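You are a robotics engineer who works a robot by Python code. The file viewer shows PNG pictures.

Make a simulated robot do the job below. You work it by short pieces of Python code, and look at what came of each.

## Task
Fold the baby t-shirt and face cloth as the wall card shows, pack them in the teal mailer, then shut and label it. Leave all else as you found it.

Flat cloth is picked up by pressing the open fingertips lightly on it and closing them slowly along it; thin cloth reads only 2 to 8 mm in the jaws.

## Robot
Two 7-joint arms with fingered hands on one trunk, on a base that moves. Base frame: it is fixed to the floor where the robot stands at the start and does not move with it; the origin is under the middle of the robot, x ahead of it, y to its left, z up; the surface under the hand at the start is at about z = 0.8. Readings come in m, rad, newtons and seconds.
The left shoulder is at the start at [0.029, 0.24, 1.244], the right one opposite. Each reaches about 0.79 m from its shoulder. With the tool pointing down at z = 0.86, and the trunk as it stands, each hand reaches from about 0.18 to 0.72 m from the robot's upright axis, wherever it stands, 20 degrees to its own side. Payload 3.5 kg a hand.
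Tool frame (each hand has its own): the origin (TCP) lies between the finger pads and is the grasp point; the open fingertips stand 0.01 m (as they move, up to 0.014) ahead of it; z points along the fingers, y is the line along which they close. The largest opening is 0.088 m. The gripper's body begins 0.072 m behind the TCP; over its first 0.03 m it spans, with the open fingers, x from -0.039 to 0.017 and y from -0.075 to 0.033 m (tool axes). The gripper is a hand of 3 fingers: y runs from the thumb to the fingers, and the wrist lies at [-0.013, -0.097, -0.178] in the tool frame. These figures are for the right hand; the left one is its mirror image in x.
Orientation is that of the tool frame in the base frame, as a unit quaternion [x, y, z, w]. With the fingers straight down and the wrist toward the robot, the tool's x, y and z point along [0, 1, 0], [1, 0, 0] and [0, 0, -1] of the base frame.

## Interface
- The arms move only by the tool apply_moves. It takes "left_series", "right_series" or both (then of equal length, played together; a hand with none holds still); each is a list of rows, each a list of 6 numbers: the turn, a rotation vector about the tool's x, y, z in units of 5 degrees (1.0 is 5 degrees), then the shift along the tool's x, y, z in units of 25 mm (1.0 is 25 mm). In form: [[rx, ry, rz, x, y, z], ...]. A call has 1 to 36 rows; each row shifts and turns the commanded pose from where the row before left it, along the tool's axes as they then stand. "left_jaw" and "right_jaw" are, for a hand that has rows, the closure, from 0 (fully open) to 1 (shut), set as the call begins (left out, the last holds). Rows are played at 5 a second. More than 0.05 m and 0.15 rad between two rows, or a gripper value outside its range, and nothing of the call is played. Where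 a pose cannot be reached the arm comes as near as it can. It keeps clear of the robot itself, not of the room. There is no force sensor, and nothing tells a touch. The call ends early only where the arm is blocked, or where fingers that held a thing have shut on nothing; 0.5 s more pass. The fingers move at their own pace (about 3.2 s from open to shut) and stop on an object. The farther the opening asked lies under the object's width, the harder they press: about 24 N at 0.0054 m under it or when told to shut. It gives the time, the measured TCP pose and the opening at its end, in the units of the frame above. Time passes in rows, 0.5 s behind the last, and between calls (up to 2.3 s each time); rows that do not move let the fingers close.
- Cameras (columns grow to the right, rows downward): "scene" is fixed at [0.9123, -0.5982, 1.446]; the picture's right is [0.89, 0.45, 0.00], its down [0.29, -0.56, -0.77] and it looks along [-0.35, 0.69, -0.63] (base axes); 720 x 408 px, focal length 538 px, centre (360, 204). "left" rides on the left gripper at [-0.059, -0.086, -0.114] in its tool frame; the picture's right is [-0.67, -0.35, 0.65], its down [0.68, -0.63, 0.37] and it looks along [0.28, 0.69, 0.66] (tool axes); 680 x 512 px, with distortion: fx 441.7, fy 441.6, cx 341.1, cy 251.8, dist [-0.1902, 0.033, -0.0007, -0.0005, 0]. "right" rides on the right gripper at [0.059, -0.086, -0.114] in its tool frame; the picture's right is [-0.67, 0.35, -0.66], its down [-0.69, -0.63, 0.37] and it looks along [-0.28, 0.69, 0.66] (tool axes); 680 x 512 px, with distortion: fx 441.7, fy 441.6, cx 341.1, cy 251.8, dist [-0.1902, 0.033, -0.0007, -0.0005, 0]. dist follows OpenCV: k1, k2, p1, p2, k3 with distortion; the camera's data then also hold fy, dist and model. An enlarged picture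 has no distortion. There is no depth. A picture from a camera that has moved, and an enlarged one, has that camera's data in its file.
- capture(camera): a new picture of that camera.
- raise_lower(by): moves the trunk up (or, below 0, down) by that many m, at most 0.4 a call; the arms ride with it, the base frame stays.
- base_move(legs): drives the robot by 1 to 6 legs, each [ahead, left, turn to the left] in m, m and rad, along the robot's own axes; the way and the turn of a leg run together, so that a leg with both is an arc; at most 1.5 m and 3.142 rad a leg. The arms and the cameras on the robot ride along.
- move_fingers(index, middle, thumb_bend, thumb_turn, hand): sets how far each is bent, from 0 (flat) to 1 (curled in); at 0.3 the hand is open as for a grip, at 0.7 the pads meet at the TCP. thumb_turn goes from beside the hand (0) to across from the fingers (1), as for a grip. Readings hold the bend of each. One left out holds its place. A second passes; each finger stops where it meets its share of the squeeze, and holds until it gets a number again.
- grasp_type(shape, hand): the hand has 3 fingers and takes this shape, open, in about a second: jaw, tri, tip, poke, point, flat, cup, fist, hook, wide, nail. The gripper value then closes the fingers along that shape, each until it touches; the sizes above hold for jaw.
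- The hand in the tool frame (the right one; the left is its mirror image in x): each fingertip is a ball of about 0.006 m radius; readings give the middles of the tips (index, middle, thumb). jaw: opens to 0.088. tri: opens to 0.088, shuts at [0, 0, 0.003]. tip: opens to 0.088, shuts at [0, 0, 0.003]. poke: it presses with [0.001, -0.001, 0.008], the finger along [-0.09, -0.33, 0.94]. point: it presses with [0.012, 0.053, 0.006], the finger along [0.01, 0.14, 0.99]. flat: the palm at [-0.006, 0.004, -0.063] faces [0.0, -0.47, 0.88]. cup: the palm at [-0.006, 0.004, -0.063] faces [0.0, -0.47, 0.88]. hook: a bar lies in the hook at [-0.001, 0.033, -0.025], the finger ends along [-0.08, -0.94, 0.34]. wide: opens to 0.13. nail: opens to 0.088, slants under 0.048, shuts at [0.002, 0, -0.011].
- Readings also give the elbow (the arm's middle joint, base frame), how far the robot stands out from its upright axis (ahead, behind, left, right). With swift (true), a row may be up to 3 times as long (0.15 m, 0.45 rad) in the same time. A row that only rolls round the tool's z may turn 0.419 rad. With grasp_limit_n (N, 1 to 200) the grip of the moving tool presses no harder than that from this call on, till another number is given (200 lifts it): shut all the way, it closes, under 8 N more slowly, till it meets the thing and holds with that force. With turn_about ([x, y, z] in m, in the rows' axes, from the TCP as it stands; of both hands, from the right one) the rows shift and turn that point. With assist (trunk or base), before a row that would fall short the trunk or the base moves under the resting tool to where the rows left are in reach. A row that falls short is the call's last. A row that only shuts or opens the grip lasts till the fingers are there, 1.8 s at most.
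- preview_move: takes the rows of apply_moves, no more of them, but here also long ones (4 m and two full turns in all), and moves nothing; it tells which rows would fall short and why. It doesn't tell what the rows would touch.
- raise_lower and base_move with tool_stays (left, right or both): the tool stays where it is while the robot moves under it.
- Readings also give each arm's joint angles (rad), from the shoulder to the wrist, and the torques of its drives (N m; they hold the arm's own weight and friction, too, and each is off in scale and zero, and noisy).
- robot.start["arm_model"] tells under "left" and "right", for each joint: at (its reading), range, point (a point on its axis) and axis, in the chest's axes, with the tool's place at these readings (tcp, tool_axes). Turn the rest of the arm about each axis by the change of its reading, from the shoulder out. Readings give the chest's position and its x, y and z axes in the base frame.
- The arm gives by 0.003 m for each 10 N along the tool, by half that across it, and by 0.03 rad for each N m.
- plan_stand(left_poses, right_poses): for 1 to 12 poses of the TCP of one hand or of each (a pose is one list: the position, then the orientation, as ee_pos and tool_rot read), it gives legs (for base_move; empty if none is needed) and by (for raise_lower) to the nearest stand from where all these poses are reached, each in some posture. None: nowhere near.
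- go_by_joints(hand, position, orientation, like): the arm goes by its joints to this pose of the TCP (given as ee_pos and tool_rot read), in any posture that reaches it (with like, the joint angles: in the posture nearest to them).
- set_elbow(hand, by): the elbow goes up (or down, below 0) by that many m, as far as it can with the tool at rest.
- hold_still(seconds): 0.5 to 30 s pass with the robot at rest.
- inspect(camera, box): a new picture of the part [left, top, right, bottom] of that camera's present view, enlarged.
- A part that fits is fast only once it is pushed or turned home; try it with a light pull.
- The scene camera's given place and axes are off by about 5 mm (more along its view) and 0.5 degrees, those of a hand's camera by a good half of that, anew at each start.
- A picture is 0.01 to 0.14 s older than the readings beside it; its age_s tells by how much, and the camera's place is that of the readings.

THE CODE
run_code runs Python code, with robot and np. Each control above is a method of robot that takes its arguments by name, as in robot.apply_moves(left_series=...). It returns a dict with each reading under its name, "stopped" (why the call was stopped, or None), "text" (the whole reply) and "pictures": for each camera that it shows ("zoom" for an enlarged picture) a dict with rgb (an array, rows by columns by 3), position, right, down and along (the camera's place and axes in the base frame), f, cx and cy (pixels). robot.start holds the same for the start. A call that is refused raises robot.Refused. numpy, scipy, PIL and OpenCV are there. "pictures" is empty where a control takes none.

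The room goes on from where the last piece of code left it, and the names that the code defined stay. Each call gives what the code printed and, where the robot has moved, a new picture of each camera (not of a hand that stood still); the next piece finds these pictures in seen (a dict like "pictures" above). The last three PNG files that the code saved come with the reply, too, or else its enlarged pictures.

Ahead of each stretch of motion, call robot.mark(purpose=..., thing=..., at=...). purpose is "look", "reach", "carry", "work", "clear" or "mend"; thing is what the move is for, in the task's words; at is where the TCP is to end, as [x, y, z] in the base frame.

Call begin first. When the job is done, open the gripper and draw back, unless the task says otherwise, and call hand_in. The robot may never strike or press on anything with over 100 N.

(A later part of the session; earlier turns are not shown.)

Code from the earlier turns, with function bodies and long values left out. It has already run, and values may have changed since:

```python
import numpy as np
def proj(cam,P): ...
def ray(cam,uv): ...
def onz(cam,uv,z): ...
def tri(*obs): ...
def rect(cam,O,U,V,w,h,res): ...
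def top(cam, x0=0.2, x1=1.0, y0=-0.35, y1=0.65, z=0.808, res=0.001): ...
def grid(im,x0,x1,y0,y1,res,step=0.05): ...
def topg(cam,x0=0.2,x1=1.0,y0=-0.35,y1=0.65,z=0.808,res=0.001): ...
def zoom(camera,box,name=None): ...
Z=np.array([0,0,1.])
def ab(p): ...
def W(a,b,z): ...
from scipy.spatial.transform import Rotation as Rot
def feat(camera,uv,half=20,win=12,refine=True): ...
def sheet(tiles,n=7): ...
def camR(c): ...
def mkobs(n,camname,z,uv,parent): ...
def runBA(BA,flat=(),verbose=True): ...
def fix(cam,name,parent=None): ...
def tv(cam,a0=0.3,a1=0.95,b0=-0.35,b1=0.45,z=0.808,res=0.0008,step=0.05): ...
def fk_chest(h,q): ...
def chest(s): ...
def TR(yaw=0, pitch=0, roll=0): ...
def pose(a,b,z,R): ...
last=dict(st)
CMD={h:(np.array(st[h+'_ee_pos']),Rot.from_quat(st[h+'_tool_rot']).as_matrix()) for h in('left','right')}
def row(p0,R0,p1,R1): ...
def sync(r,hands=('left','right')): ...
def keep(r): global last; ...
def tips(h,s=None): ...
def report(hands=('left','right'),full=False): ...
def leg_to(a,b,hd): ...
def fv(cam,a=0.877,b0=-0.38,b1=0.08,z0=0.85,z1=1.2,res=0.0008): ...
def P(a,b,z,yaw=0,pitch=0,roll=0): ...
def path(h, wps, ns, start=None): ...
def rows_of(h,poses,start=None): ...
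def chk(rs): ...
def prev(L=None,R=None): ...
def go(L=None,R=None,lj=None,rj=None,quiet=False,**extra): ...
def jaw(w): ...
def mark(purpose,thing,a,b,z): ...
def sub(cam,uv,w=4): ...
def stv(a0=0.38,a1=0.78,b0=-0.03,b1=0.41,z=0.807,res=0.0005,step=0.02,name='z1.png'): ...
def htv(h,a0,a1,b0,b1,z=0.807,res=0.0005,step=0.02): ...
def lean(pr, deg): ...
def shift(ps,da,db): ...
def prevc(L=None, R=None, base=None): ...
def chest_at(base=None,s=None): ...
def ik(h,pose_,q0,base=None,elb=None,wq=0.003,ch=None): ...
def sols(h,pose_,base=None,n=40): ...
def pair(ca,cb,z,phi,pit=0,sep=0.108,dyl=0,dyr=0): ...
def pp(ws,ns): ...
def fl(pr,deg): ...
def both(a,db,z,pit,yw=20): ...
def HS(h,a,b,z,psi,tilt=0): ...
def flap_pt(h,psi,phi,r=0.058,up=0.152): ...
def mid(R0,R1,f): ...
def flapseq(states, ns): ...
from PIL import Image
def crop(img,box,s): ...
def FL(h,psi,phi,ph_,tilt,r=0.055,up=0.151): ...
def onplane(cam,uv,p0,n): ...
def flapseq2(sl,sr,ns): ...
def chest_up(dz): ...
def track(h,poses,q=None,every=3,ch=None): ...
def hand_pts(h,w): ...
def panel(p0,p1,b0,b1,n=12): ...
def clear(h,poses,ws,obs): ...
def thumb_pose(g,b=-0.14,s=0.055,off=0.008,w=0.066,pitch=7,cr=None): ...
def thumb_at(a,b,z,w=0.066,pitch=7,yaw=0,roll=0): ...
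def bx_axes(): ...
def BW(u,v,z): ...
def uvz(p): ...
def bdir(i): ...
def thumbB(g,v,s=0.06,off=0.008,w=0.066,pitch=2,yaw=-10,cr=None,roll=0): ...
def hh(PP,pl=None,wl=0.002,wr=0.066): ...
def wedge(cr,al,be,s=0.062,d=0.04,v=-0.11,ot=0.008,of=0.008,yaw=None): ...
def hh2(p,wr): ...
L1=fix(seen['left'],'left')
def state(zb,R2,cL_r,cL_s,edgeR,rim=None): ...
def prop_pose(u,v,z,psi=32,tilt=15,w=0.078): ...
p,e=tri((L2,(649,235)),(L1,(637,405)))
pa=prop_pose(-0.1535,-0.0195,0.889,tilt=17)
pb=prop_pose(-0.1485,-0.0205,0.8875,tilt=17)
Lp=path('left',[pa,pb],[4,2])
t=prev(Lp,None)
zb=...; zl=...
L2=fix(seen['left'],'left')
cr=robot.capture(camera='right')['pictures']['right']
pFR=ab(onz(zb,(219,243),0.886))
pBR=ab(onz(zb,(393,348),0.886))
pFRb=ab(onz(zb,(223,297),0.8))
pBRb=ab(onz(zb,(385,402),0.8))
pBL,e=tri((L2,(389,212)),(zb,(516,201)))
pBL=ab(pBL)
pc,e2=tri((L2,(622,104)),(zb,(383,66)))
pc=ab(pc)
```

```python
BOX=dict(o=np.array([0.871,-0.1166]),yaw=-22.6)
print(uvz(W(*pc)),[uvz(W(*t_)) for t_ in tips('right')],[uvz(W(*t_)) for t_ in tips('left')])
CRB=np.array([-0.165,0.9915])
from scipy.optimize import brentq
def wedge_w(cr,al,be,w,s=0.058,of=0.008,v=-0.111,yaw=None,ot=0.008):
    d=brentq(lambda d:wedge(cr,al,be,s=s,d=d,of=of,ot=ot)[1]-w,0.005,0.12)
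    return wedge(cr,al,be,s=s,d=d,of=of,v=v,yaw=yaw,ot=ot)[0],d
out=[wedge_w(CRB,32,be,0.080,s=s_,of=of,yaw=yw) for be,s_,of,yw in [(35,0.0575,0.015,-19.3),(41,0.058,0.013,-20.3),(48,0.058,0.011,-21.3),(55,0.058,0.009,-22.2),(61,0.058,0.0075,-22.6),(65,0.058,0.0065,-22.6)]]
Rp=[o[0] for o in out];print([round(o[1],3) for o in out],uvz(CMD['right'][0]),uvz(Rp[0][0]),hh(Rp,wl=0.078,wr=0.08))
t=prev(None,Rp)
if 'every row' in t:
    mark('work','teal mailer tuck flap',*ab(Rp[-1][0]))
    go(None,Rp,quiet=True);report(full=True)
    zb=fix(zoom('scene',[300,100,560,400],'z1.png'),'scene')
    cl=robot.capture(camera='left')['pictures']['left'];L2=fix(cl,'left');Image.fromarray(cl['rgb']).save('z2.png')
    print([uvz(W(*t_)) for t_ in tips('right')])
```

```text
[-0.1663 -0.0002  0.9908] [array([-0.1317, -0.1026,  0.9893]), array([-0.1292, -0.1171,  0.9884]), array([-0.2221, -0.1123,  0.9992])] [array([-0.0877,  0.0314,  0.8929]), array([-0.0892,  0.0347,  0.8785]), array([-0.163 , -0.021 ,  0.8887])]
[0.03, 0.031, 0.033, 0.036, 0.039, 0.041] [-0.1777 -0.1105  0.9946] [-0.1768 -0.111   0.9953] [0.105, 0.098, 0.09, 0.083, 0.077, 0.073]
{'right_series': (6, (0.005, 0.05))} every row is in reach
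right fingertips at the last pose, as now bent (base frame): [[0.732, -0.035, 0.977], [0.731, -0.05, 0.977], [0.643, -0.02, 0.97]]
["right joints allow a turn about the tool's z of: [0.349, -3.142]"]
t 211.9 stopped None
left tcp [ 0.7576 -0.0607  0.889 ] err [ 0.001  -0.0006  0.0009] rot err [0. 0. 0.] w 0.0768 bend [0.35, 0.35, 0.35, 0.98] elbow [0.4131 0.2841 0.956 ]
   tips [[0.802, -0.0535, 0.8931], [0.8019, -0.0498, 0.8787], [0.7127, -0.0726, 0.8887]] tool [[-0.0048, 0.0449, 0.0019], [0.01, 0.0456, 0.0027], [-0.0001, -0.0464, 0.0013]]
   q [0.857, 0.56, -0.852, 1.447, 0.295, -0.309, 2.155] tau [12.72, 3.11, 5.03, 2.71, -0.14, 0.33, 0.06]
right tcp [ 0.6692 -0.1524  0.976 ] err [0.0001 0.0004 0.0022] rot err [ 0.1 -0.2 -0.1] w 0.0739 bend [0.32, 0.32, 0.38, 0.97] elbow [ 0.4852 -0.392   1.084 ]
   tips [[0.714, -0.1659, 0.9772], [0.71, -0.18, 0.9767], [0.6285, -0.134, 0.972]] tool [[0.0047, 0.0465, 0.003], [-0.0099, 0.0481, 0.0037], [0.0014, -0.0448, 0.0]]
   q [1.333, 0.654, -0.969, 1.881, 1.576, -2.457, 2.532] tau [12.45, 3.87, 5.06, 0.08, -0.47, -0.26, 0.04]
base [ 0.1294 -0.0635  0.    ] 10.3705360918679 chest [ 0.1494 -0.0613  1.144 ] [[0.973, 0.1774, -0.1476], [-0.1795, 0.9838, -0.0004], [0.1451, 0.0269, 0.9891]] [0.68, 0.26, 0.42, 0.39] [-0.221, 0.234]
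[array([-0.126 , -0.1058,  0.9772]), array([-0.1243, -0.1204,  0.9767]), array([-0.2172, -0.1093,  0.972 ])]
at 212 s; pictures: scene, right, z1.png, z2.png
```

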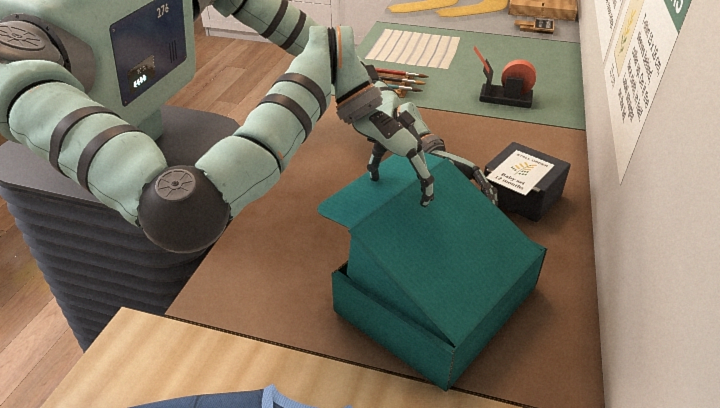

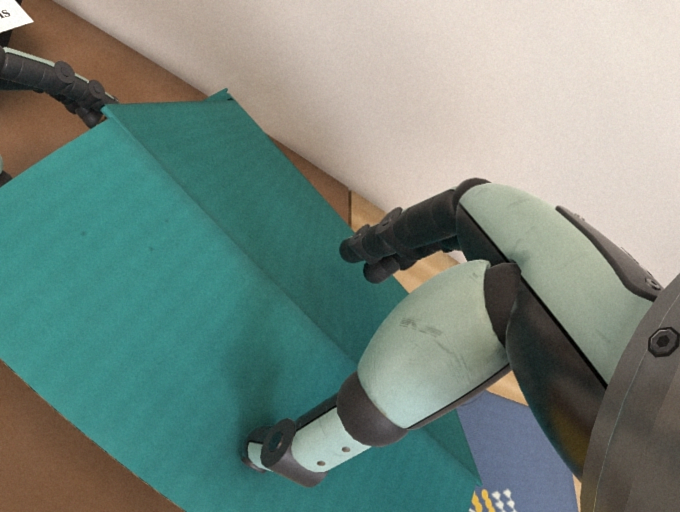

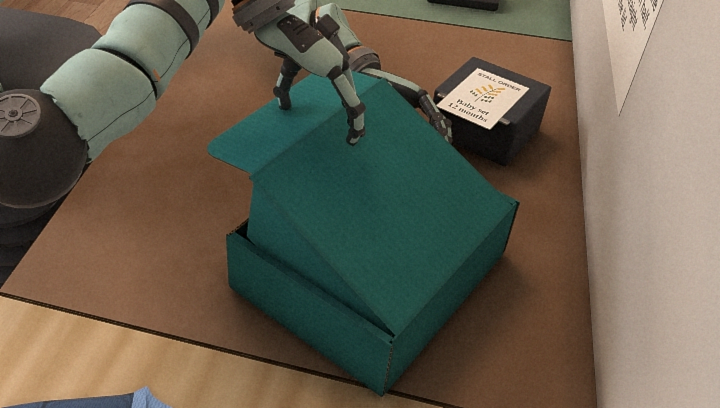

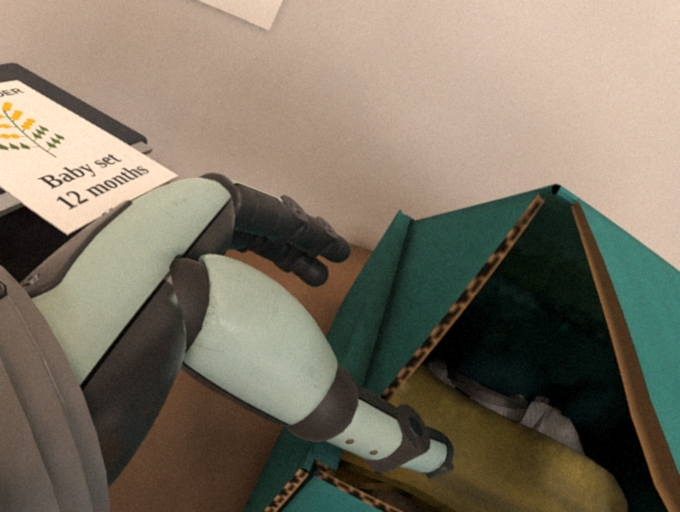

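```python
R2=fix(seen['right'],'right')
pFR=ab(onz(zb,(226,236),0.886));pBR=ab(onz(zb,(392,340),0.886));pFRb=ab(onz(zb,(231,288),0.8));pBRb=ab(onz(zb,(384,395),0.8))
pBL,e=tri((L2,(400,210)),(zb,(520,202)),(R2,(226,89)));pBL=ab(pBL)
pc,e2=tri((L2,(557,184)),(R2,(104,105)));pc=ab(pc)
print(pFR,pBR,pFRb,pBRb,pBL,e,pc,e2)
print(np.degrees(np.arctan2(*(pBR-pFR)[[1,0]])),np.degrees(np.arctan2(*(pBRb-pFRb)[[1,0]])),np.degrees(np.arctan2(*(pBL-pBR)[[1,0]]))-90)
def setbox(pBL,pBR,yaw):
    y=np.radians(yaw);U=np.array([np.cos(y),np.sin(y)]);V=np.array([-np.sin(y),np.cos(y)])
    o1=pBL[:2]-0.007*U-0.0105*V;o2=pBR[:2]-0.0036*U+0.235*V;print(o1,o2)
    BOX['o']=(o1+o2)/2;BOX['yaw']=yaw
setbox(pBL,pBR,-25)
print('corner',uvz(W(*pc)),[uvz(W(*t_)) for t_ in tips('right')],[uvz(W(*t_)) for t_ in tips('left')])
for uv in [(248,176),(251,173),(230,163),(211,154)]: print('R edge',uvz(onplane(zb,uv,BW(0,-0.2215,1),bdir(1))))
zl=fix(zoom('left',[280,330,500,512],'z2.png'),'left',cl)
zd=fix(zoom('scene',[305,165,455,330],'z1.png'),'scene')
```

```text
[ 0.5991 -0.2602  0.886 ] [ 0.7847 -0.3389  0.886 ] [ 0.6011 -0.2577  0.8   ] [ 0.7867 -0.3408  0.8   ] [ 0.8911 -0.12    0.8856] [0.0005, 0.0002, 0.0006] [ 0.7201 -0.0533  0.971 ] [0.0, 0.0]
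-22.970979411642276 -24.130881547712164 -25.92634963876857
[ 0.8803 -0.1266] [ 0.8808 -0.1244]
corner [-0.176  -0.0024  0.971 ] [array([-0.1339, -0.107 ,  0.9772]), array([-0.1316, -0.1215,  0.9767]), array([-0.2248, -0.1143,  0.972 ])] [array([-0.1016,  0.0321,  0.8931]), array([-0.1033,  0.0353,  0.8787]), array([-0.1745, -0.023 ,  0.8887])]
R edge [-0.1835 -0.2215  0.9656]
R edge [-0.1794 -0.2215  0.972 ]
R edge [-0.2077 -0.2215  0.9685]
R edge [-0.2344 -0.2215  0.9651]
at 214 s; pictures: z2.png, z1.png
```

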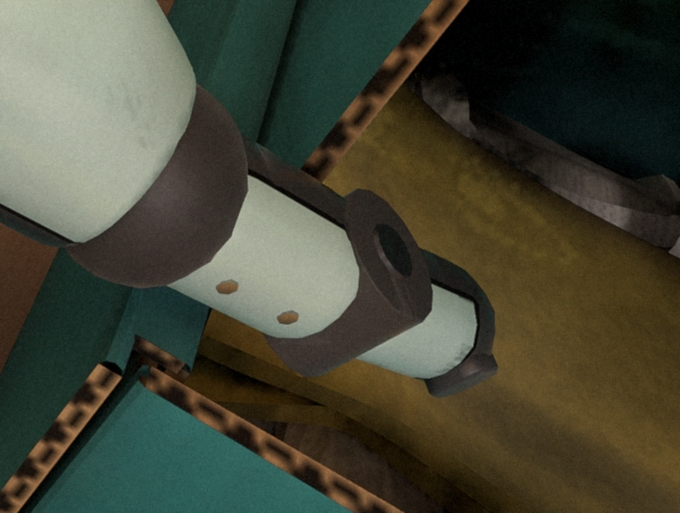

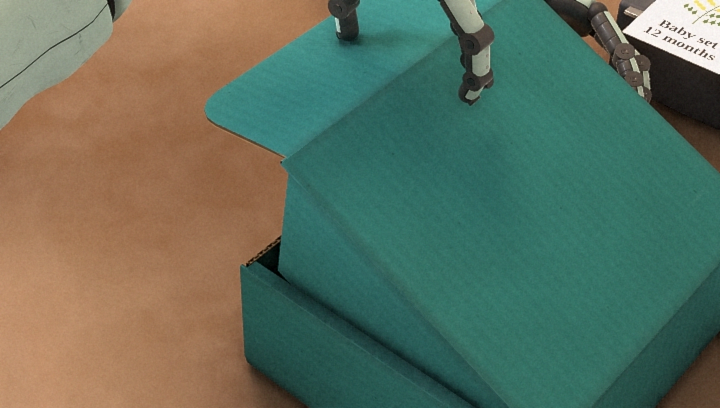

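```python
for nm,uv in [('front wall inner top',(160,368)),('front wall inner top',(398,508)),('front wall outer top',(143,383)),('front wall outer top',(350,510)),('side rim inner',(209,312)),('side rim inner end',(192,368)),('side rim outer end',(135,340)),('side rim outer',(138,292))]:
    print(nm,uvz(onz(zl,uv,0.886)),uvz(onz(zl,uv,0.888)))
# flap's edge from the right camera
for uv in [(2,362),(90,437),(178,511)]:
    o,d=ray(R2,uv);ts=np.linspace(0.05,0.3,501);ps=np.array([uvz(o+d*t_) for t_ in ts]);dd=np.hypot(ps[:,0]+0.177,ps[:,2]-0.971)
    i=np.where(np.diff(np.sign(dd-0.075)))[0];print(uv,[ps[k] for k in i],dd.min())
    print('   on z',uvz(onz(R2,uv,0.962)))
for uv in [(207,108),(280,68),(330,40)]: print('scene edge',uvz(onz(zd,uv,0.962)))
def fix_pose(u,v,z,psi=24,tilt=45,roll=0,w=0.078):
    _,R=HS('left',0,0,0,psi+BOX['yaw'],tilt)
    R=Rot.from_rotvec(np.cross(R[:,1],Z)/np.linalg.norm(np.cross(R[:,1],Z))*np.radians(-roll)).as_matrix()@R
    return (BW(u,v,z)-R@np.array([0,-w/2-0.0072,0.002]),R)
fp=fix_pose(-0.187,-0.019,0.878,psi=24,tilt=45,roll=4)
print([uvz(fp[0]+fp[1]@x[:3]).round(3).tolist() for x in hand_pts('left',0.078)])
for x in [(0,-0.0475,-0.008),(0,-0.0485,-0.017),(0,-0.044,-0.03),(0,-0.037,-0.046)]: print(uvz(fp[0]+fp[1]@np.array(x)))
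```

```text
front wall inner top [-0.1956  0.0039  0.886 ] [-0.1972  0.0045  0.888 ]
front wall inner top [-0.1956 -0.0236  0.886 ] [-0.1971 -0.0224  0.888 ]
front wall outer top [-0.198   0.0051  0.886 ] [-0.1995  0.0056  0.888 ]
front wall outer top [-0.1985 -0.0184  0.886 ] [-0.1999 -0.0174  0.888 ]
side rim inner [-0.1867  0.0007  0.886 ] [-0.1884  0.0013  0.888 ]
side rim inner end [-0.1937  0.0008  0.886 ] [-0.1953  0.0014  0.888 ]
side rim outer end [-0.1943  0.0073  0.886 ] [-0.1959  0.0077  0.888 ]
side rim outer [-0.1891  0.0087  0.886 ] [-0.1908  0.0091  0.888 ]
(2, 362) [] 0.07641498544133868
   on z [-0.2534 -0.044   0.962 ]
(90, 437) [] 0.07568044661601832
   on z [-0.2527 -0.0731  0.962 ]
(178, 511) [] 0.07720323827405168
   on z [-0.2542 -0.1044  0.962 ]
scene edge [-0.2465 -0.2141  0.962 ]
scene edge [-0.2404 -0.1595  0.962 ]
scene edge [-0.2363 -0.1193  0.962 ]
[[-0.186, -0.018, 0.879], [-0.189, -0.003, 0.893], [-0.195, 0.014, 0.911], [-0.202, 0.038, 0.928], [-0.102, 0.015, 0.875], [-0.107, 0.023, 0.865], [-0.104, 0.039, 0.904], [-0.112, 0.054, 0.887], [-0.156, 0.058, 0.925], [-0.217, 0.063, 0.949], [-0.232, 0.005, 1.004], [-0.281, 0.088, 0.999]]
[-0.1906 -0.0129  0.8851]
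[-0.1937 -0.0073  0.8916]
[-0.1928  0.0032  0.9004]
[-0.1903  0.0167  0.9112]
at 214 s; pictures: none, as the robot has not moved
```

```python
fp=fix_pose(-0.183,-0.021,0.878,psi=25,tilt=40,roll=4)
print([uvz(fp[0]+fp[1]@x[:3]).round(3).tolist() for x in hand_pts('left',0.078)])
m_=fix_pose(-0.180,-0.021,0.886,psi=31,tilt=30,roll=2)
Lp=path('left',[m_,fp],[4,4])
for p,R in Lp: print([uvz(p+R@np.array(x)).round(3).tolist() for x in [(0,-0.0464,0.0015),(0,-0.0485,-0.017),(0,-0.044,-0.03),(-0.005,0.045,0.002)]])
t=prev(Lp,None)
if 'every row' in t:
    mark('mend','teal mailer',*ab(fp[0]))
    go(Lp,None,quiet=True);report(full=True)
    print([uvz(W(*t_)) for t_ in tips('left')])
    zl=fix(zoom('left',[280,330,520,512],'z2.png'),'left',seen['left'])
    zb=fix(zoom('scene',[300,100,560,400],'z1.png'),'scene')
```

```text
[[-0.182, -0.02, 0.879], [-0.186, -0.004, 0.892], [-0.192, 0.014, 0.908], [-0.201, 0.039, 0.923], [-0.099, 0.015, 0.876], [-0.103, 0.022, 0.864], [-0.102, 0.041, 0.903], [-0.11, 0.054, 0.884], [-0.156, 0.06, 0.92], [-0.217, 0.066, 0.941], [-0.233, 0.012, 1.0], [-0.284, 0.093, 0.987]]
[[-0.176, -0.023, 0.887], [-0.189, -0.01, 0.894], [-0.192, 0.003, 0.898], [-0.102, 0.031, 0.892]]
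[[-0.178, -0.022, 0.887], [-0.189, -0.009, 0.894], [-0.192, 0.003, 0.899], [-0.102, 0.028, 0.89]]
[[-0.179, -0.021, 0.887], [-0.19, -0.008, 0.895], [-0.192, 0.004, 0.901], [-0.101, 0.026, 0.889]]
[[-0.18, -0.021, 0.886], [-0.19, -0.008, 0.896], [-0.192, 0.004, 0.902], [-0.1, 0.024, 0.887]]
[[-0.181, -0.02, 0.885], [-0.19, -0.008, 0.895], [-0.192, 0.004, 0.902], [-0.1, 0.021, 0.885]]
[[-0.182, -0.021, 0.882], [-0.19, -0.008, 0.893], [-0.191, 0.004, 0.901], [-0.1, 0.019, 0.881]]
[[-0.183, -0.021, 0.88], [-0.19, -0.008, 0.891], [-0.19, 0.003, 0.899], [-0.099, 0.016, 0.878]]
[[-0.183, -0.021, 0.878], [-0.19, -0.008, 0.89], [-0.19, 0.003, 0.898], [-0.099, 0.015, 0.876]]
{'left_series': (8, (0.003, 0.077))} every row is in reach
left fingertips at the last pose, as now bent (base frame): [[0.797, 0.074, 0.876], [0.795, 0.083, 0.864], [0.707, 0.061, 0.879]]
["left joints allow a turn about the tool's z of: [1.222, -1.571]"]
t 219.1 stopped None
left tcp [ 0.753  -0.0665  0.8766] err [ 0.001  -0.0009  0.0005] rot err [-0.4 -0.  -0.1] w 0.077 bend [0.34, 0.35, 0.35, 0.98] elbow [0.4905 0.274  1.115 ]
   tips [[0.7989, -0.0717, 0.8756], [0.7978, -0.0619, 0.8642], [0.7066, -0.0679, 0.879]] tool [[-0.0051, 0.0459, 0.0028], [0.01, 0.0456, 0.0027], [-0.0001, -0.0464, 0.0013]]
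   q [1.48, 0.723, -1.639, 1.382, 0.88, -0.223, 2.03] tau [14.23, 2.98, 5.8, -0.08, -0.1, 0.44, 0.02]
right tcp [ 0.6692 -0.1529  0.9757] err [ 0.0001 -0.0001  0.0019] rot err [ 0.  -0.1 -0.1] w 0.0746 bend [0.32, 0.32, 0.38, 0.98] elbow [ 0.4849 -0.393   1.084 ]
   tips [[0.714, -0.1664, 0.9769], [0.71, -0.1805, 0.9764], [0.6287, -0.1342, 0.9712]] tool [[0.0047, 0.0465, 0.003], [-0.0099, 0.0481, 0.0037], [0.0018, -0.0448, 0.0004]]
   q [1.333, 0.658, -0.969, 1.887, 1.578, -2.459, 2.536] tau [12.19, 3.85, 4.96, 0.66, -0.33, -0.16, 0.09]
base [ 0.1294 -0.0635  0.    ] 10.3705360918679 chest [ 0.1502 -0.0613  1.1438] [[0.9729, 0.1774, -0.1485], [-0.1794, 0.9838, -0.0003], [0.1461, 0.027, 0.9889]] [0.68, 0.26, 0.41, 0.39] [-0.221, 0.234]
[array([-0.0967,  0.0143,  0.8756]), array([-0.1019,  0.0227,  0.8642]), array([-0.182 , -0.0213,  0.879 ])]
at 219 s; pictures: scene, left, z2.png, z1.png
```

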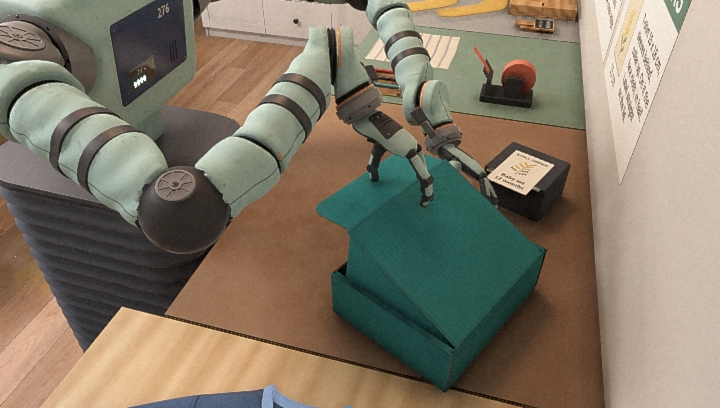

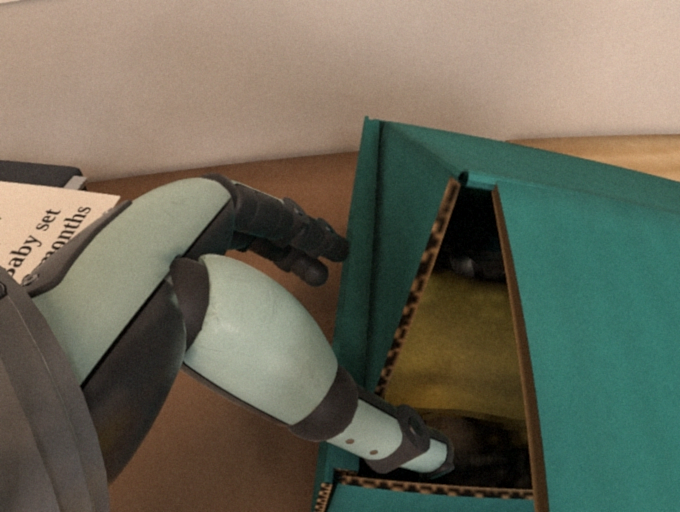

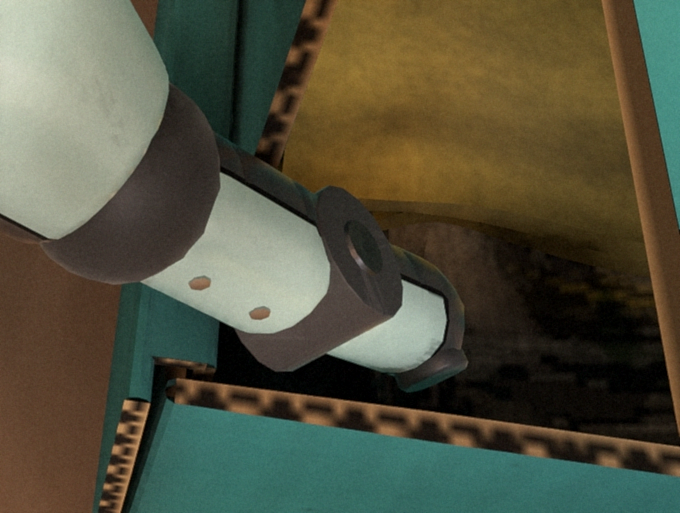

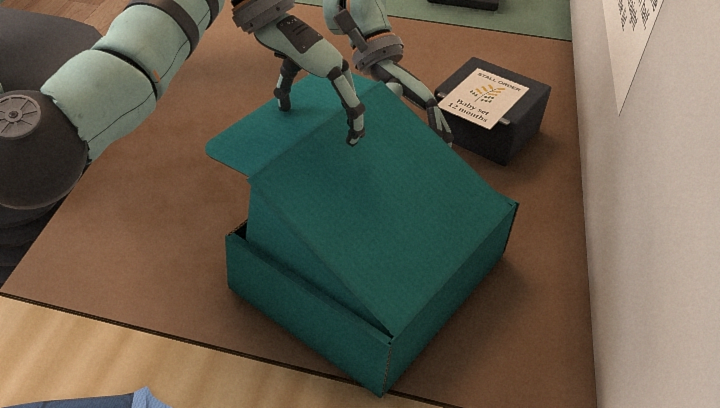

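```python
TOFF=np.array([0.0015,-0.0448,0.0004])
def th_at(u,z,pitch,v=-0.112,toff=None,yaw=None):
    R=TR(BOX['yaw'] if yaw is None else yaw,pitch);return (BW(u,v,z)-R@(TOFF if toff is None else toff),R)
p,R=CMD['right'];print(uvz(p+R@TOFF),np.degrees(np.arcsin(R[2,1])))
Rp=path('right',[th_at(-0.237,0.9725,6,v=-0.113,yaw=-23.8),th_at(-0.249,0.9735,8)],[3,3])
t=prev(None,Rp)
if 'every row' in t:
    mark('work','teal mailer tuck flap',*ab(Rp[-1][0]))
    go(None,Rp,quiet=True);report(['right'],full=True)
    print([uvz(W(*t_)) for t_ in tips('right')])
    zr=fix(zoom('right',[160,370,350,512],'z2.png'),'right',seen['right'])
    zb=fix(zoom('scene',[300,130,460,300],'z1.png'),'scene')
    cl=robot.capture(camera='left')['pictures']['left'];L2=fix(cl,'left');Image.fromarray(cl['rgb']).save('z3.png')
```

```text
[-0.2247 -0.1145  0.9693] 5.248324661334316
{'right_series': (6, (0.005, 0.017))} every row is in reach
right fingertips at the last pose, as now bent (base frame): [[0.708, -0.03, 0.985], [0.706, -0.045, 0.985], [0.619, -0.011, 0.974]]
["right joints allow a turn about the tool's z of: [0.175, -3.316]"]
t 223.1 stopped None
right tcp [ 0.647  -0.1417  0.9813] err [-0.      0.0001  0.0012] rot err [-0.2 -0.1 -0. ] w 0.0739 bend [0.32, 0.32, 0.38, 0.97] elbow [ 0.4953 -0.3868  1.138 ]
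   tips [[0.6911, -0.1571, 0.9849], [0.6865, -0.171, 0.9845], [0.6084, -0.1216, 0.9741]] tool [[0.0047, 0.0465, 0.003], [-0.0099, 0.0481, 0.0037], [0.0019, -0.0441, 0.0009]]
   q [1.524, 0.703, -1.206, 1.96, 1.702, -2.431, 2.786] tau [12.42, 4.01, 5.59, -0.7, -0.37, -0.2, 0.07]
base [ 0.1294 -0.0635  0.    ] 10.3705360918679 chest [ 0.1499 -0.0614  1.144 ] [[0.9729, 0.1774, -0.148], [-0.1794, 0.9838, -0.0003], [0.1456, 0.0268, 0.989]] [0.68, 0.26, 0.41, 0.38] [-0.221, 0.234]
[array([-0.1583, -0.1087,  0.9849]), array([-0.1566, -0.1233,  0.9845]), array([-0.2483, -0.1115,  0.9741])]
at 223 s; pictures: scene, right, z2.png, z1.png, z3.png
```

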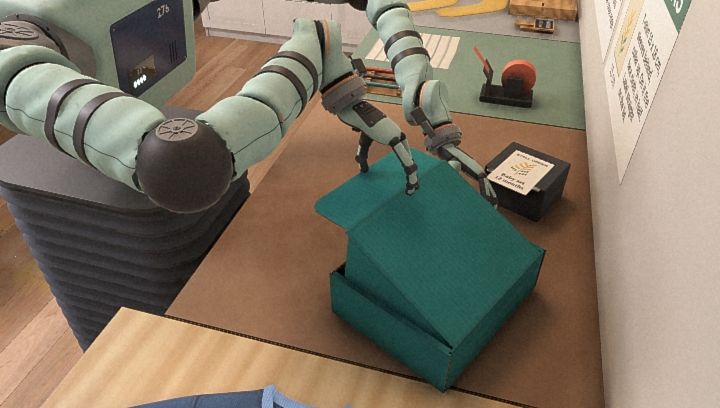

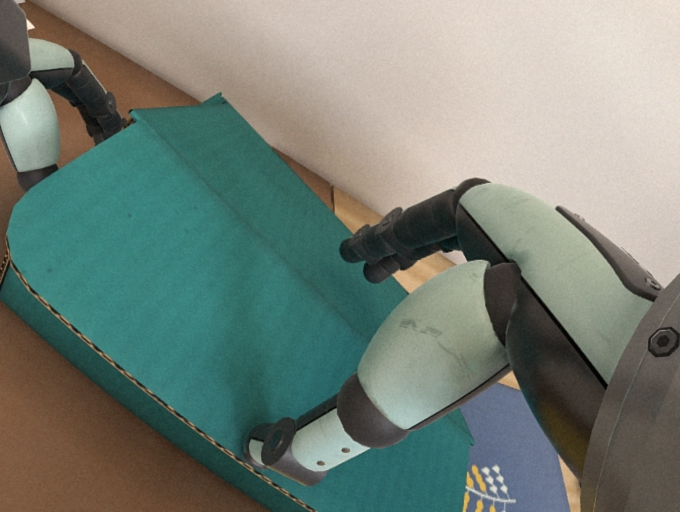

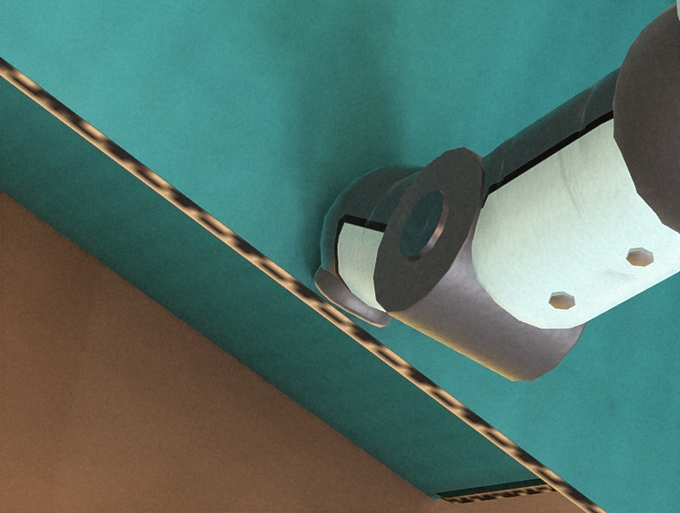

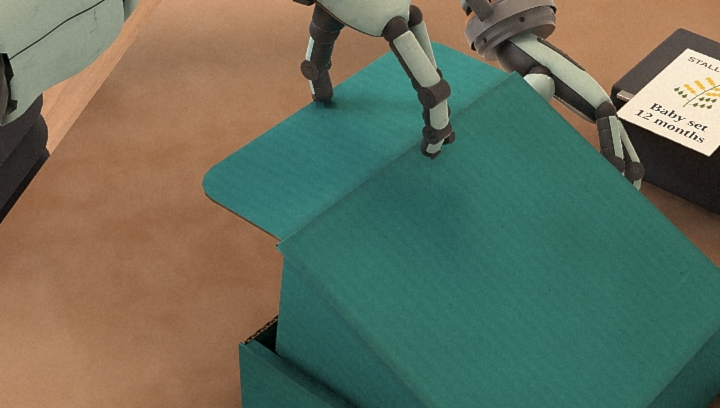

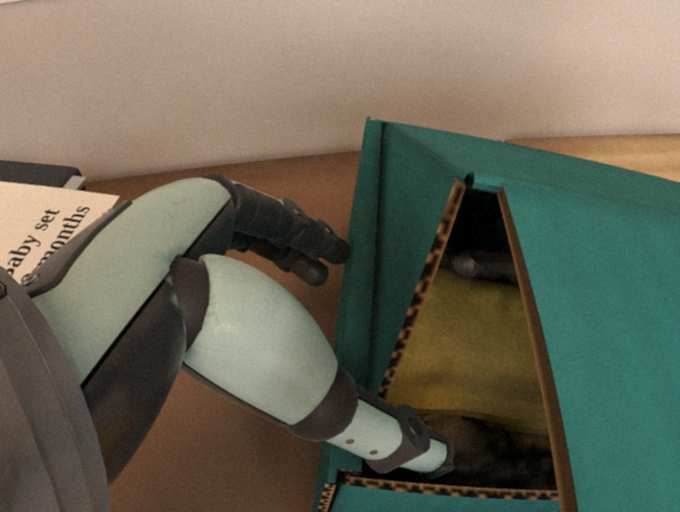

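```python
R2=fix(seen['right'],'right')
for z in(0.966,0.9675,0.969): print(z,[uvz(onz(zr,uv,z))[:2] for uv in [(0,58),(300,283),(598,510)]])
p,e=tri((R2,(132,109)),(L2,(470,175)));print('corner',uvz(p),e)
p,e=tri((R2,(220,93)),(L2,(369,118)));print('rimBL',uvz(p),e)
for uv in [(277,245),(283,238),(245,220),(210,201)]: print('R edge',uvz(onplane(zb,uv,BW(0,-0.2215,1),bdir(1))))
print(proj(zr,np.array(last['right_ee_pos'])+Rot.from_quat(last['right_tool_rot']).as_matrix()@np.array([0.0019,-0.0441,0.0009])))
print('notch',[uvz(onz(zr,uv,0.886)) for uv in [(438,494),(545,483)]],[uvz(onplane(zr,uv,BW(-0.199,0,1),bdir(0))) for uv in [(0,192),(438,499),(550,490)]])
```

```text
0.966 [array([-0.2543, -0.0726]), array([-0.2543, -0.1089]), array([-0.2548, -0.152 ])]
0.9675 [array([-0.255 , -0.0723]), array([-0.255 , -0.1082]), array([-0.2554, -0.1508])]
0.969 [array([-0.2556, -0.0721]), array([-0.2557, -0.1075]), array([-0.2561, -0.1495])]
corner [-0.1779 -0.0052  0.9698] [0.0004, 0.0004]
rimBL [-0.0011  0.0046  0.8905] [0.0005, 0.0005]
R edge [-0.1877 -0.2215  0.9583]
R edge [-0.183  -0.2215  0.9664]
R edge [-0.2123 -0.2215  0.9626]
R edge [-0.2404 -0.2215  0.9609]
[394.0776 223.8904]
notch [array([-0.2308, -0.1854,  0.886 ]), array([-0.2195, -0.2056,  0.886 ])] [array([-0.199 , -0.1177,  0.802 ]), array([-0.199 , -0.2407,  0.8037]), array([-0.199 , -0.2432,  0.8394])]
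at 223 s; pictures: none, as the robot has not moved
```

```python
LL=0.196
def crease(al,du=0): a_=np.radians(al);return np.array([-LL*np.cos(a_)+du,0.889+LL*np.sin(a_)])
def edge_T(al,de,du=0,nrm=36,s=0.0765):
    d=np.radians(de);n=np.radians(nrm)
    return crease(al,du)+s*np.array([-np.cos(d),-np.sin(d)])+0.0015*np.array([-np.sin(d),np.cos(d)])+0.006*np.array([-np.cos(n),np.sin(n)])
FOFF=[np.array([0.0047,0.0465,0.003]),np.array([-0.0099,0.0481,0.0037])]
def f_of(pose,al,du=0,foff=None):
    c=crease(al,du);a_=np.radians(al);o=[]
    for f in (foff or FOFF):
        q=uvz(pose[0]+pose[1]@f)[[0,2]]-c;al_=q@np.array([np.cos(a_),-np.sin(a_)]);n=q@np.array([np.sin(a_),np.cos(a_)])
        o.append((round(float(al_),4),round(float(n),4)))
    return o
TOFF=np.array([0.0019,-0.0441,0.0009])
st=[(24.3,3,0,10,-23),(24.5,9,0.001,14,-21),(25,16,0.002,20,-18.5),(26,23,0.002,25,-16),(27,29,0.002,29,-14),(27.5,32,0.002,31,-13)]
Rp=[th_at(-0.254,0.9737,8.5,yaw=-24.5),th_at(-0.2585,0.9728,9,yaw=-24)]
for al,de,du,pt,yw in st:
    T=edge_T(al,de,du);Rp.append(th_at(T[0]-0.0005,T[1]-0.0007,pt,yaw=yw));print(T.round(4),f_of(Rp[-1],al,du))
print(hh(Rp,wl=0.078,wr=0.08))
fut=[th_at(*edge_T(29.5,42,0.002),36,yaw=-11),th_at(-0.214,0.934,35,yaw=-10),th_at(-0.19,0.931,28,yaw=-10)]
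prev(None,Rp+path('right',fut,[2,2,2],start=Rp[-1]))
t=prev(None,Rp)
if 'every row' in t:
    go(None,Rp,quiet=True);report(full=True)
    print([uvz(W(*t_)) for t_ in tips('right')],[uvz(W(*t_)) for t_ in tips('left')])
    zr=fix(zoom('right',[160,370,350,512],'z2.png'),'right',seen['right'])
    zb=fix(zoom('scene',[300,130,560,400],'z1.png'),'scene')
    cl=robot.capture(camera='left')['pictures']['left'];L2=fix(cl,'left');Image.fromarray(cl['rgb']).save('z3.png')
```

```text
[-0.26    0.9707] [(0.0012, 0.0158), (0.0034, 0.0164)]
[-0.258   0.9633] [(0.0012, 0.014), (0.0037, 0.0148)]
[-0.2544  0.9557] [(-0.0, 0.0134), (0.0031, 0.0148)]
[-0.25    0.9499] [(-0.0, 0.0119), (0.0035, 0.0137)]
[-0.2451  0.9457] [(0.0005, 0.0105), (0.0044, 0.0127)]
[-0.2424  0.9438] [(0.001, 0.01), (0.005, 0.0123)]
[0.072, 0.075, 0.077, 0.077, 0.08, 0.078, 0.076, 0.076]
{'right_series': (14, (0.016, 0.113))} every row is in reach
right fingertips at the last pose, as now bent (base frame): [[0.757, -0.022, 0.973], [0.759, -0.037, 0.974], [0.677, -0.026, 0.932]]
{'right_series': (8, (0.006, 0.113))} every row is in reach
right fingertips at the last pose, as now bent (base frame): [[0.704, -0.012, 0.989], [0.705, -0.027, 0.99], [0.626, -0.013, 0.944]]
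["right joints allow a turn about the tool's z of: [0.175, -1.745]"]
t 227.6 stopped None
left tcp [ 0.7522 -0.0669  0.8767] err [ 0.0002 -0.0012  0.0006] rot err [-0.2 -0.  -0.1] w 0.0773 bend [0.35, 0.35, 0.35, 0.98] elbow [0.4905 0.274  1.115 ]
   tips [[0.7972, -0.0718, 0.8757], [0.797, -0.0624, 0.8642], [0.7058, -0.0681, 0.8792]] tool [[-0.0049, 0.045, 0.0025], [0.01, 0.0456, 0.0027], [-0.0001, -0.0464, 0.0013]]
   q [1.482, 0.724, -1.639, 1.386, 0.88, -0.223, 2.03] tau [14.54, 3.31, 5.77, -1.01, -0.09, 0.32, 0.02]
right tcp [ 0.6491 -0.1345  0.968 ] err [0.     0.0001 0.0015] rot err [-0.1 -0.2 -0.1] w 0.0804 bend [0.32, 0.32, 0.34, 0.97] elbow [ 0.4926 -0.3903  1.117 ]
   tips [[0.6905, -0.1391, 0.9894], [0.6889, -0.1537, 0.9897], [0.6098, -0.1254, 0.9413]] tool [[0.0047, 0.0465, 0.003], [-0.0099, 0.0481, 0.0037], [0.0001, -0.0483, 0.002]]
   q [1.478, 0.7, -1.426, 2.129, 1.166, -2.41, 2.772] tau [12.35, 3.94, 5.47, 0.33, -0.42, -0.34, 0.04]
base [ 0.1294 -0.0635  0.    ] 10.3705360918679 chest [ 0.1501 -0.0614  1.1435] [[0.9728, 0.1774, -0.1487], [-0.1794, 0.9838, -0.0003], [0.1462, 0.0269, 0.9889]] [0.68, 0.26, 0.41, 0.39] [-0.221, 0.234]
[array([-0.1665, -0.0927,  0.9894]), array([-0.1618, -0.1066,  0.9897]), array([-0.2454, -0.1144,  0.9413])] [array([-0.0982,  0.0135,  0.8757]), array([-0.1024,  0.0219,  0.8642]), array([-0.1826, -0.0218,  0.8792])]
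at 228 s; pictures: scene, right, z2.png, z1.png, z3.png
```

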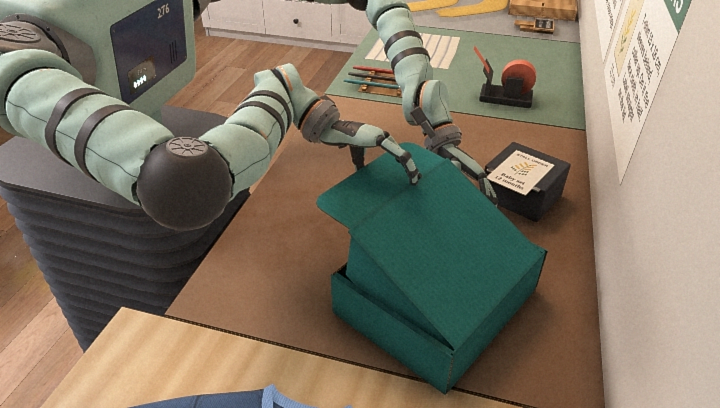

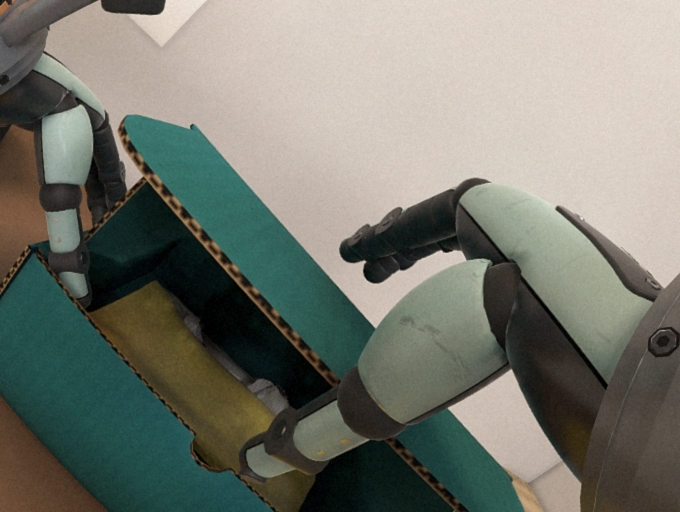

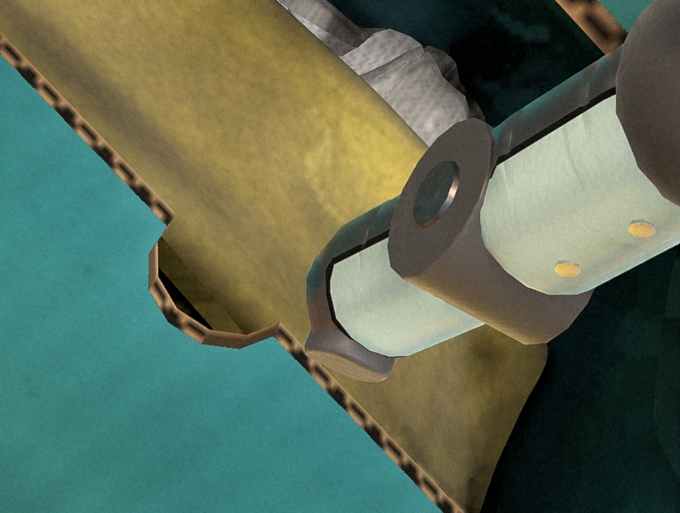

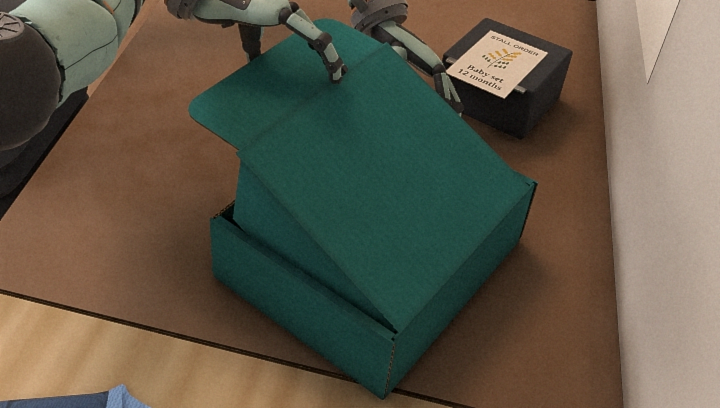

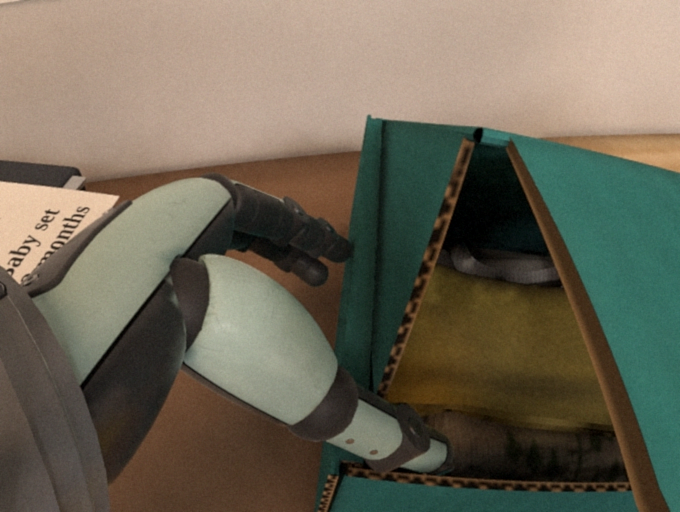

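```python
R2=fix(seen['right'],'right')
p,e=tri((R2,(193,125)),(L2,(479,128)));pc=uvz(p);print('corner',pc,e)
pr=np.array(last['right_ee_pos']);Rr=Rot.from_quat(last['right_tool_rot']).as_matrix()
for uv in [(200,232),(280,318),(338,380),(400,447),(455,505)]:
    o,d=ray(R2,uv);ts=np.linspace(0.03,0.2,681);ps=np.array([uvz(o+d*t_) for t_ in ts]);dd=np.hypot(ps[:,0]-pc[0],ps[:,2]-pc[2]-0.001)
    i=np.where(np.diff(np.sign(dd-0.0765)))[0];print(uv,[(ps[k],(Rr.T@(BW(*ps[k])-pr)).round(4)) for k in i[:1]])
for uv in [(236,153),(240,148),(215,135),(192,120)]: print('R edge',uvz(onplane(zb,uv,BW(0,-0.2215,1),bdir(1))))
print('notch',[uvz(onplane(zr,uv,BW(-0.198,0,1),bdir(0))) for uv in [(0,38),(170,218),(153,255),(160,300),(205,338),(245,340),(278,327),(460,510)]])
zf=fix(zoom('scene',[335,105,445,205],'z1.png'),'scene')
```

```text
corner [-0.1707 -0.0061  0.9736] [0.001, 0.001]
(200, 232) [(array([-0.2472, -0.0553,  0.9762]), array([ 0.0581, -0.0211, -0.0226]))]
(280, 318) [(array([-0.2472, -0.0859,  0.9768]), array([ 0.0282, -0.0263, -0.0263]))]
(338, 380) [(array([-0.2474, -0.1088,  0.9769]), array([ 0.0058, -0.0306, -0.0289]))]
(400, 447) [(array([-0.2473, -0.1358,  0.9763]), array([-0.0206, -0.0357, -0.0311]))]
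(455, 505) [(array([-0.2473, -0.1632,  0.9756]), array([-0.0474, -0.041 , -0.0334]))]
R edge [-0.183  -0.2215  0.9626]
R edge [-0.1781 -0.2215  0.9715]
R edge [-0.2083 -0.2215  0.9691]
R edge [-0.2372 -0.2215  0.9705]
notch [array([-0.198 , -0.0705,  0.8914]), array([-0.198 , -0.1046,  0.8909]), array([-0.198 , -0.1071,  0.8848]), array([-0.198 , -0.1127,  0.8804]), array([-0.198 , -0.121 ,  0.8814]), array([-0.198 , -0.1248,  0.8859]), array([-0.198 , -0.1262,  0.8912]), array([-0.198 , -0.1634,  0.8917])]
at 228 s; pictures: z1.png
```

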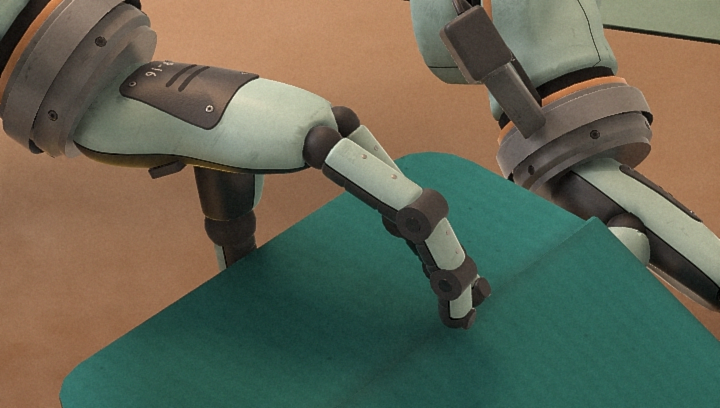

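```python
CK=np.array([0,-0.031,-0.034])
def edge_E(al,be,du=0.003,s=0.0755):
    d=np.radians(be-al);return crease(al,du)+s*np.array([-np.cos(d),-np.sin(d)])
def crook_pose(al,be,pt,yw,du=0.003,ck=None,v=-0.113):
    E=edge_E(al,be,du);return th_at(E[0],E[1],pt,v=v,toff=CK if ck is None else ck,yaw=yw)
print(uvz(CMD['right'][0]+CMD['right'][1]@CK),edge_E(26.5,25.5))
stA=[(27.3,31,32,-12.5,0.003),(28.8,39,34.5,-12,0.004),(30.8,47,38,-11,0.005),(32.8,55,42,-10,0.006),(34.3,61,45.5,-9,0.006)]
stB=[(36.3,68,49.5,-8,0.006),(38.3,75,53.5,-7,0.006),(40,82,58,-6,0.006),(41,87,61.5,-5,0.006)]
RA=[crook_pose(a_,b_,p_,y_,du) for a_,b_,p_,y_,du in stA];RB=[crook_pose(a_,b_,p_,y_,du) for a_,b_,p_,y_,du in stB]
for s_,p in zip(stA+stB,RA+RB): print(s_,edge_E(s_[0],s_[1],s_[4]).round(4),f_of(p,s_[0],0.004),(p[1].T@(BW(crease(s_[0],0.004)[0],-0.10,crease(s_[0])[1])-p[0])).round(3))
print(hh(RA+RB,wl=0.078,wr=0.08))
prev(None,RA+RB)
t=prev(None,RA)
if 'every row' in t:
    go(None,RA,quiet=True);report(full=True)
    print([uvz(W(*t_)) for t_ in tips('right')],[uvz(W(*t_)) for t_ in tips('left')])
    zb=fix(zoom('scene',[300,130,560,400],'z1.png'),'scene')
    cl=robot.capture(camera='left')['pictures']['left'];L2=fix(cl,'left');Image.fromarray(cl['rgb']).save('z3.png')
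```

```text
[-0.2491 -0.1153  0.9797] [-0.2479  0.9778]
(27.3, 31, 32, -12.5, 0.003) [-0.2465  0.974 ] [(0.0031, 0.007), (0.0072, 0.0095)] [-0.004  0.037  0.003]
(28.8, 39, 34.5, -12, 0.004) [-0.2421  0.9701] [(0.0063, 0.0036), (0.0106, 0.0062)] [-0.004  0.039 -0.002]
(30.8, 47, 38, -11, 0.005) [-0.2359  0.9683] [(0.0088, 0.0024), (0.013, 0.0053)] [-0.005  0.039 -0.006]
(32.8, 55, 42, -10, 0.006) [-0.2287  0.9666] [(0.011, 0.0022), (0.0153, 0.0056)] [-0.005  0.039 -0.009]
(34.3, 61, 45.5, -9, 0.006) [-0.2234  0.9655] [(0.0115, 0.0023), (0.0158, 0.006)] [-0.006  0.04  -0.01 ]
(36.3, 68, 49.5, -8, 0.006) [-0.2162  0.9654] [(0.012, 0.003), (0.0162, 0.0069)] [-0.006  0.04  -0.012]
(38.3, 75, 53.5, -7, 0.006) [-0.2084  0.9654] [(0.0125, 0.0037), (0.0167, 0.0081)] [-0.006  0.041 -0.013]
(40, 82, 58, -6, 0.006) [-0.2003  0.9645] [(0.0127, 0.0049), (0.0167, 0.0096)] [-0.005  0.041 -0.014]
(41, 87, 61.5, -5, 0.006) [-0.1944  0.9633] [(0.0125, 0.0057), (0.0166, 0.0107)] [-0.005  0.041 -0.014]
[0.073, 0.074, 0.076, 0.077, 0.077, 0.076, 0.075, 0.074, 0.074]
{'right_series': (9, (0.008, 0.08))} every row is in reach
right fingertips at the last pose, as now bent (base frame): [[0.741, -0.014, 1.015], [0.743, -0.028, 1.017], [0.696, -0.023, 0.933]]
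{'right_series': (5, (0.008, 0.072))} every row is in reach
right fingertips at the last pose, as now bent (base frame): [[0.724, -0.011, 0.996], [0.726, -0.026, 0.997], [0.658, -0.017, 0.929]]
["right joints allow a turn about the tool's z of: [1.396, -3.665]"]
t 229.1 stopped None
left tcp [ 0.7522 -0.0671  0.8769] err [ 0.0002 -0.0015  0.0008] rot err [-0.3  0.1 -0.1] w 0.0797 bend [0.34, 0.35, 0.34, 0.98] elbow [0.4895 0.2741 1.115 ]
   tips [[0.7984, -0.0724, 0.8736], [0.7971, -0.0625, 0.8644], [0.7079, -0.0693, 0.8773]] tool [[-0.0035, 0.0462, 0.0043], [0.01, 0.0456, 0.0027], [0.0007, -0.0443, 0.0032]]
   q [1.478, 0.723, -1.637, 1.384, 0.878, -0.225, 2.032] tau [14.34, 3.04, 5.08, -0.81, -0.03, 0.32, -0.04]
right tcp [ 0.6757 -0.1408  0.9652] err [-0.0001 -0.0001  0.0014] rot err [-0.3  0.1 -0.2] w 0.0797 bend [0.32, 0.32, 0.36, 0.97] elbow [ 0.4832 -0.4028  1.091 ]
   tips [[0.7106, -0.1414, 0.9965], [0.7099, -0.156, 0.9971], [0.6439, -0.1358, 0.9292]] tool [[0.0047, 0.0465, 0.003], [-0.0099, 0.0481, 0.0037], [0.0001, -0.0483, 0.002]]
   q [1.386, 0.712, -1.504, 2.08, 0.681, -2.278, 2.644] tau [12.26, 3.79, 5.31, 0.69, -0.57, -0.31, 0.07]
base [ 0.1295 -0.0635  0.    ] 10.3705360918679 chest [ 0.1498 -0.0617  1.1442] [[0.973, 0.1775, -0.1478], [-0.1795, 0.9838, 0.0], [0.1454, 0.0266, 0.989]] [0.68, 0.26, 0.41, 0.4] [-0.221, 0.234]
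[array([-0.1474, -0.0862,  0.9965]), array([-0.1417, -0.0998,  0.9971]), array([-0.2102, -0.1094,  0.9292])] [array([-0.0969,  0.0134,  0.8736]), array([-0.1023,  0.0218,  0.8644]), array([-0.1802, -0.0221,  0.8773])]
at 229 s; pictures: scene, right, z1.png, z3.png
```

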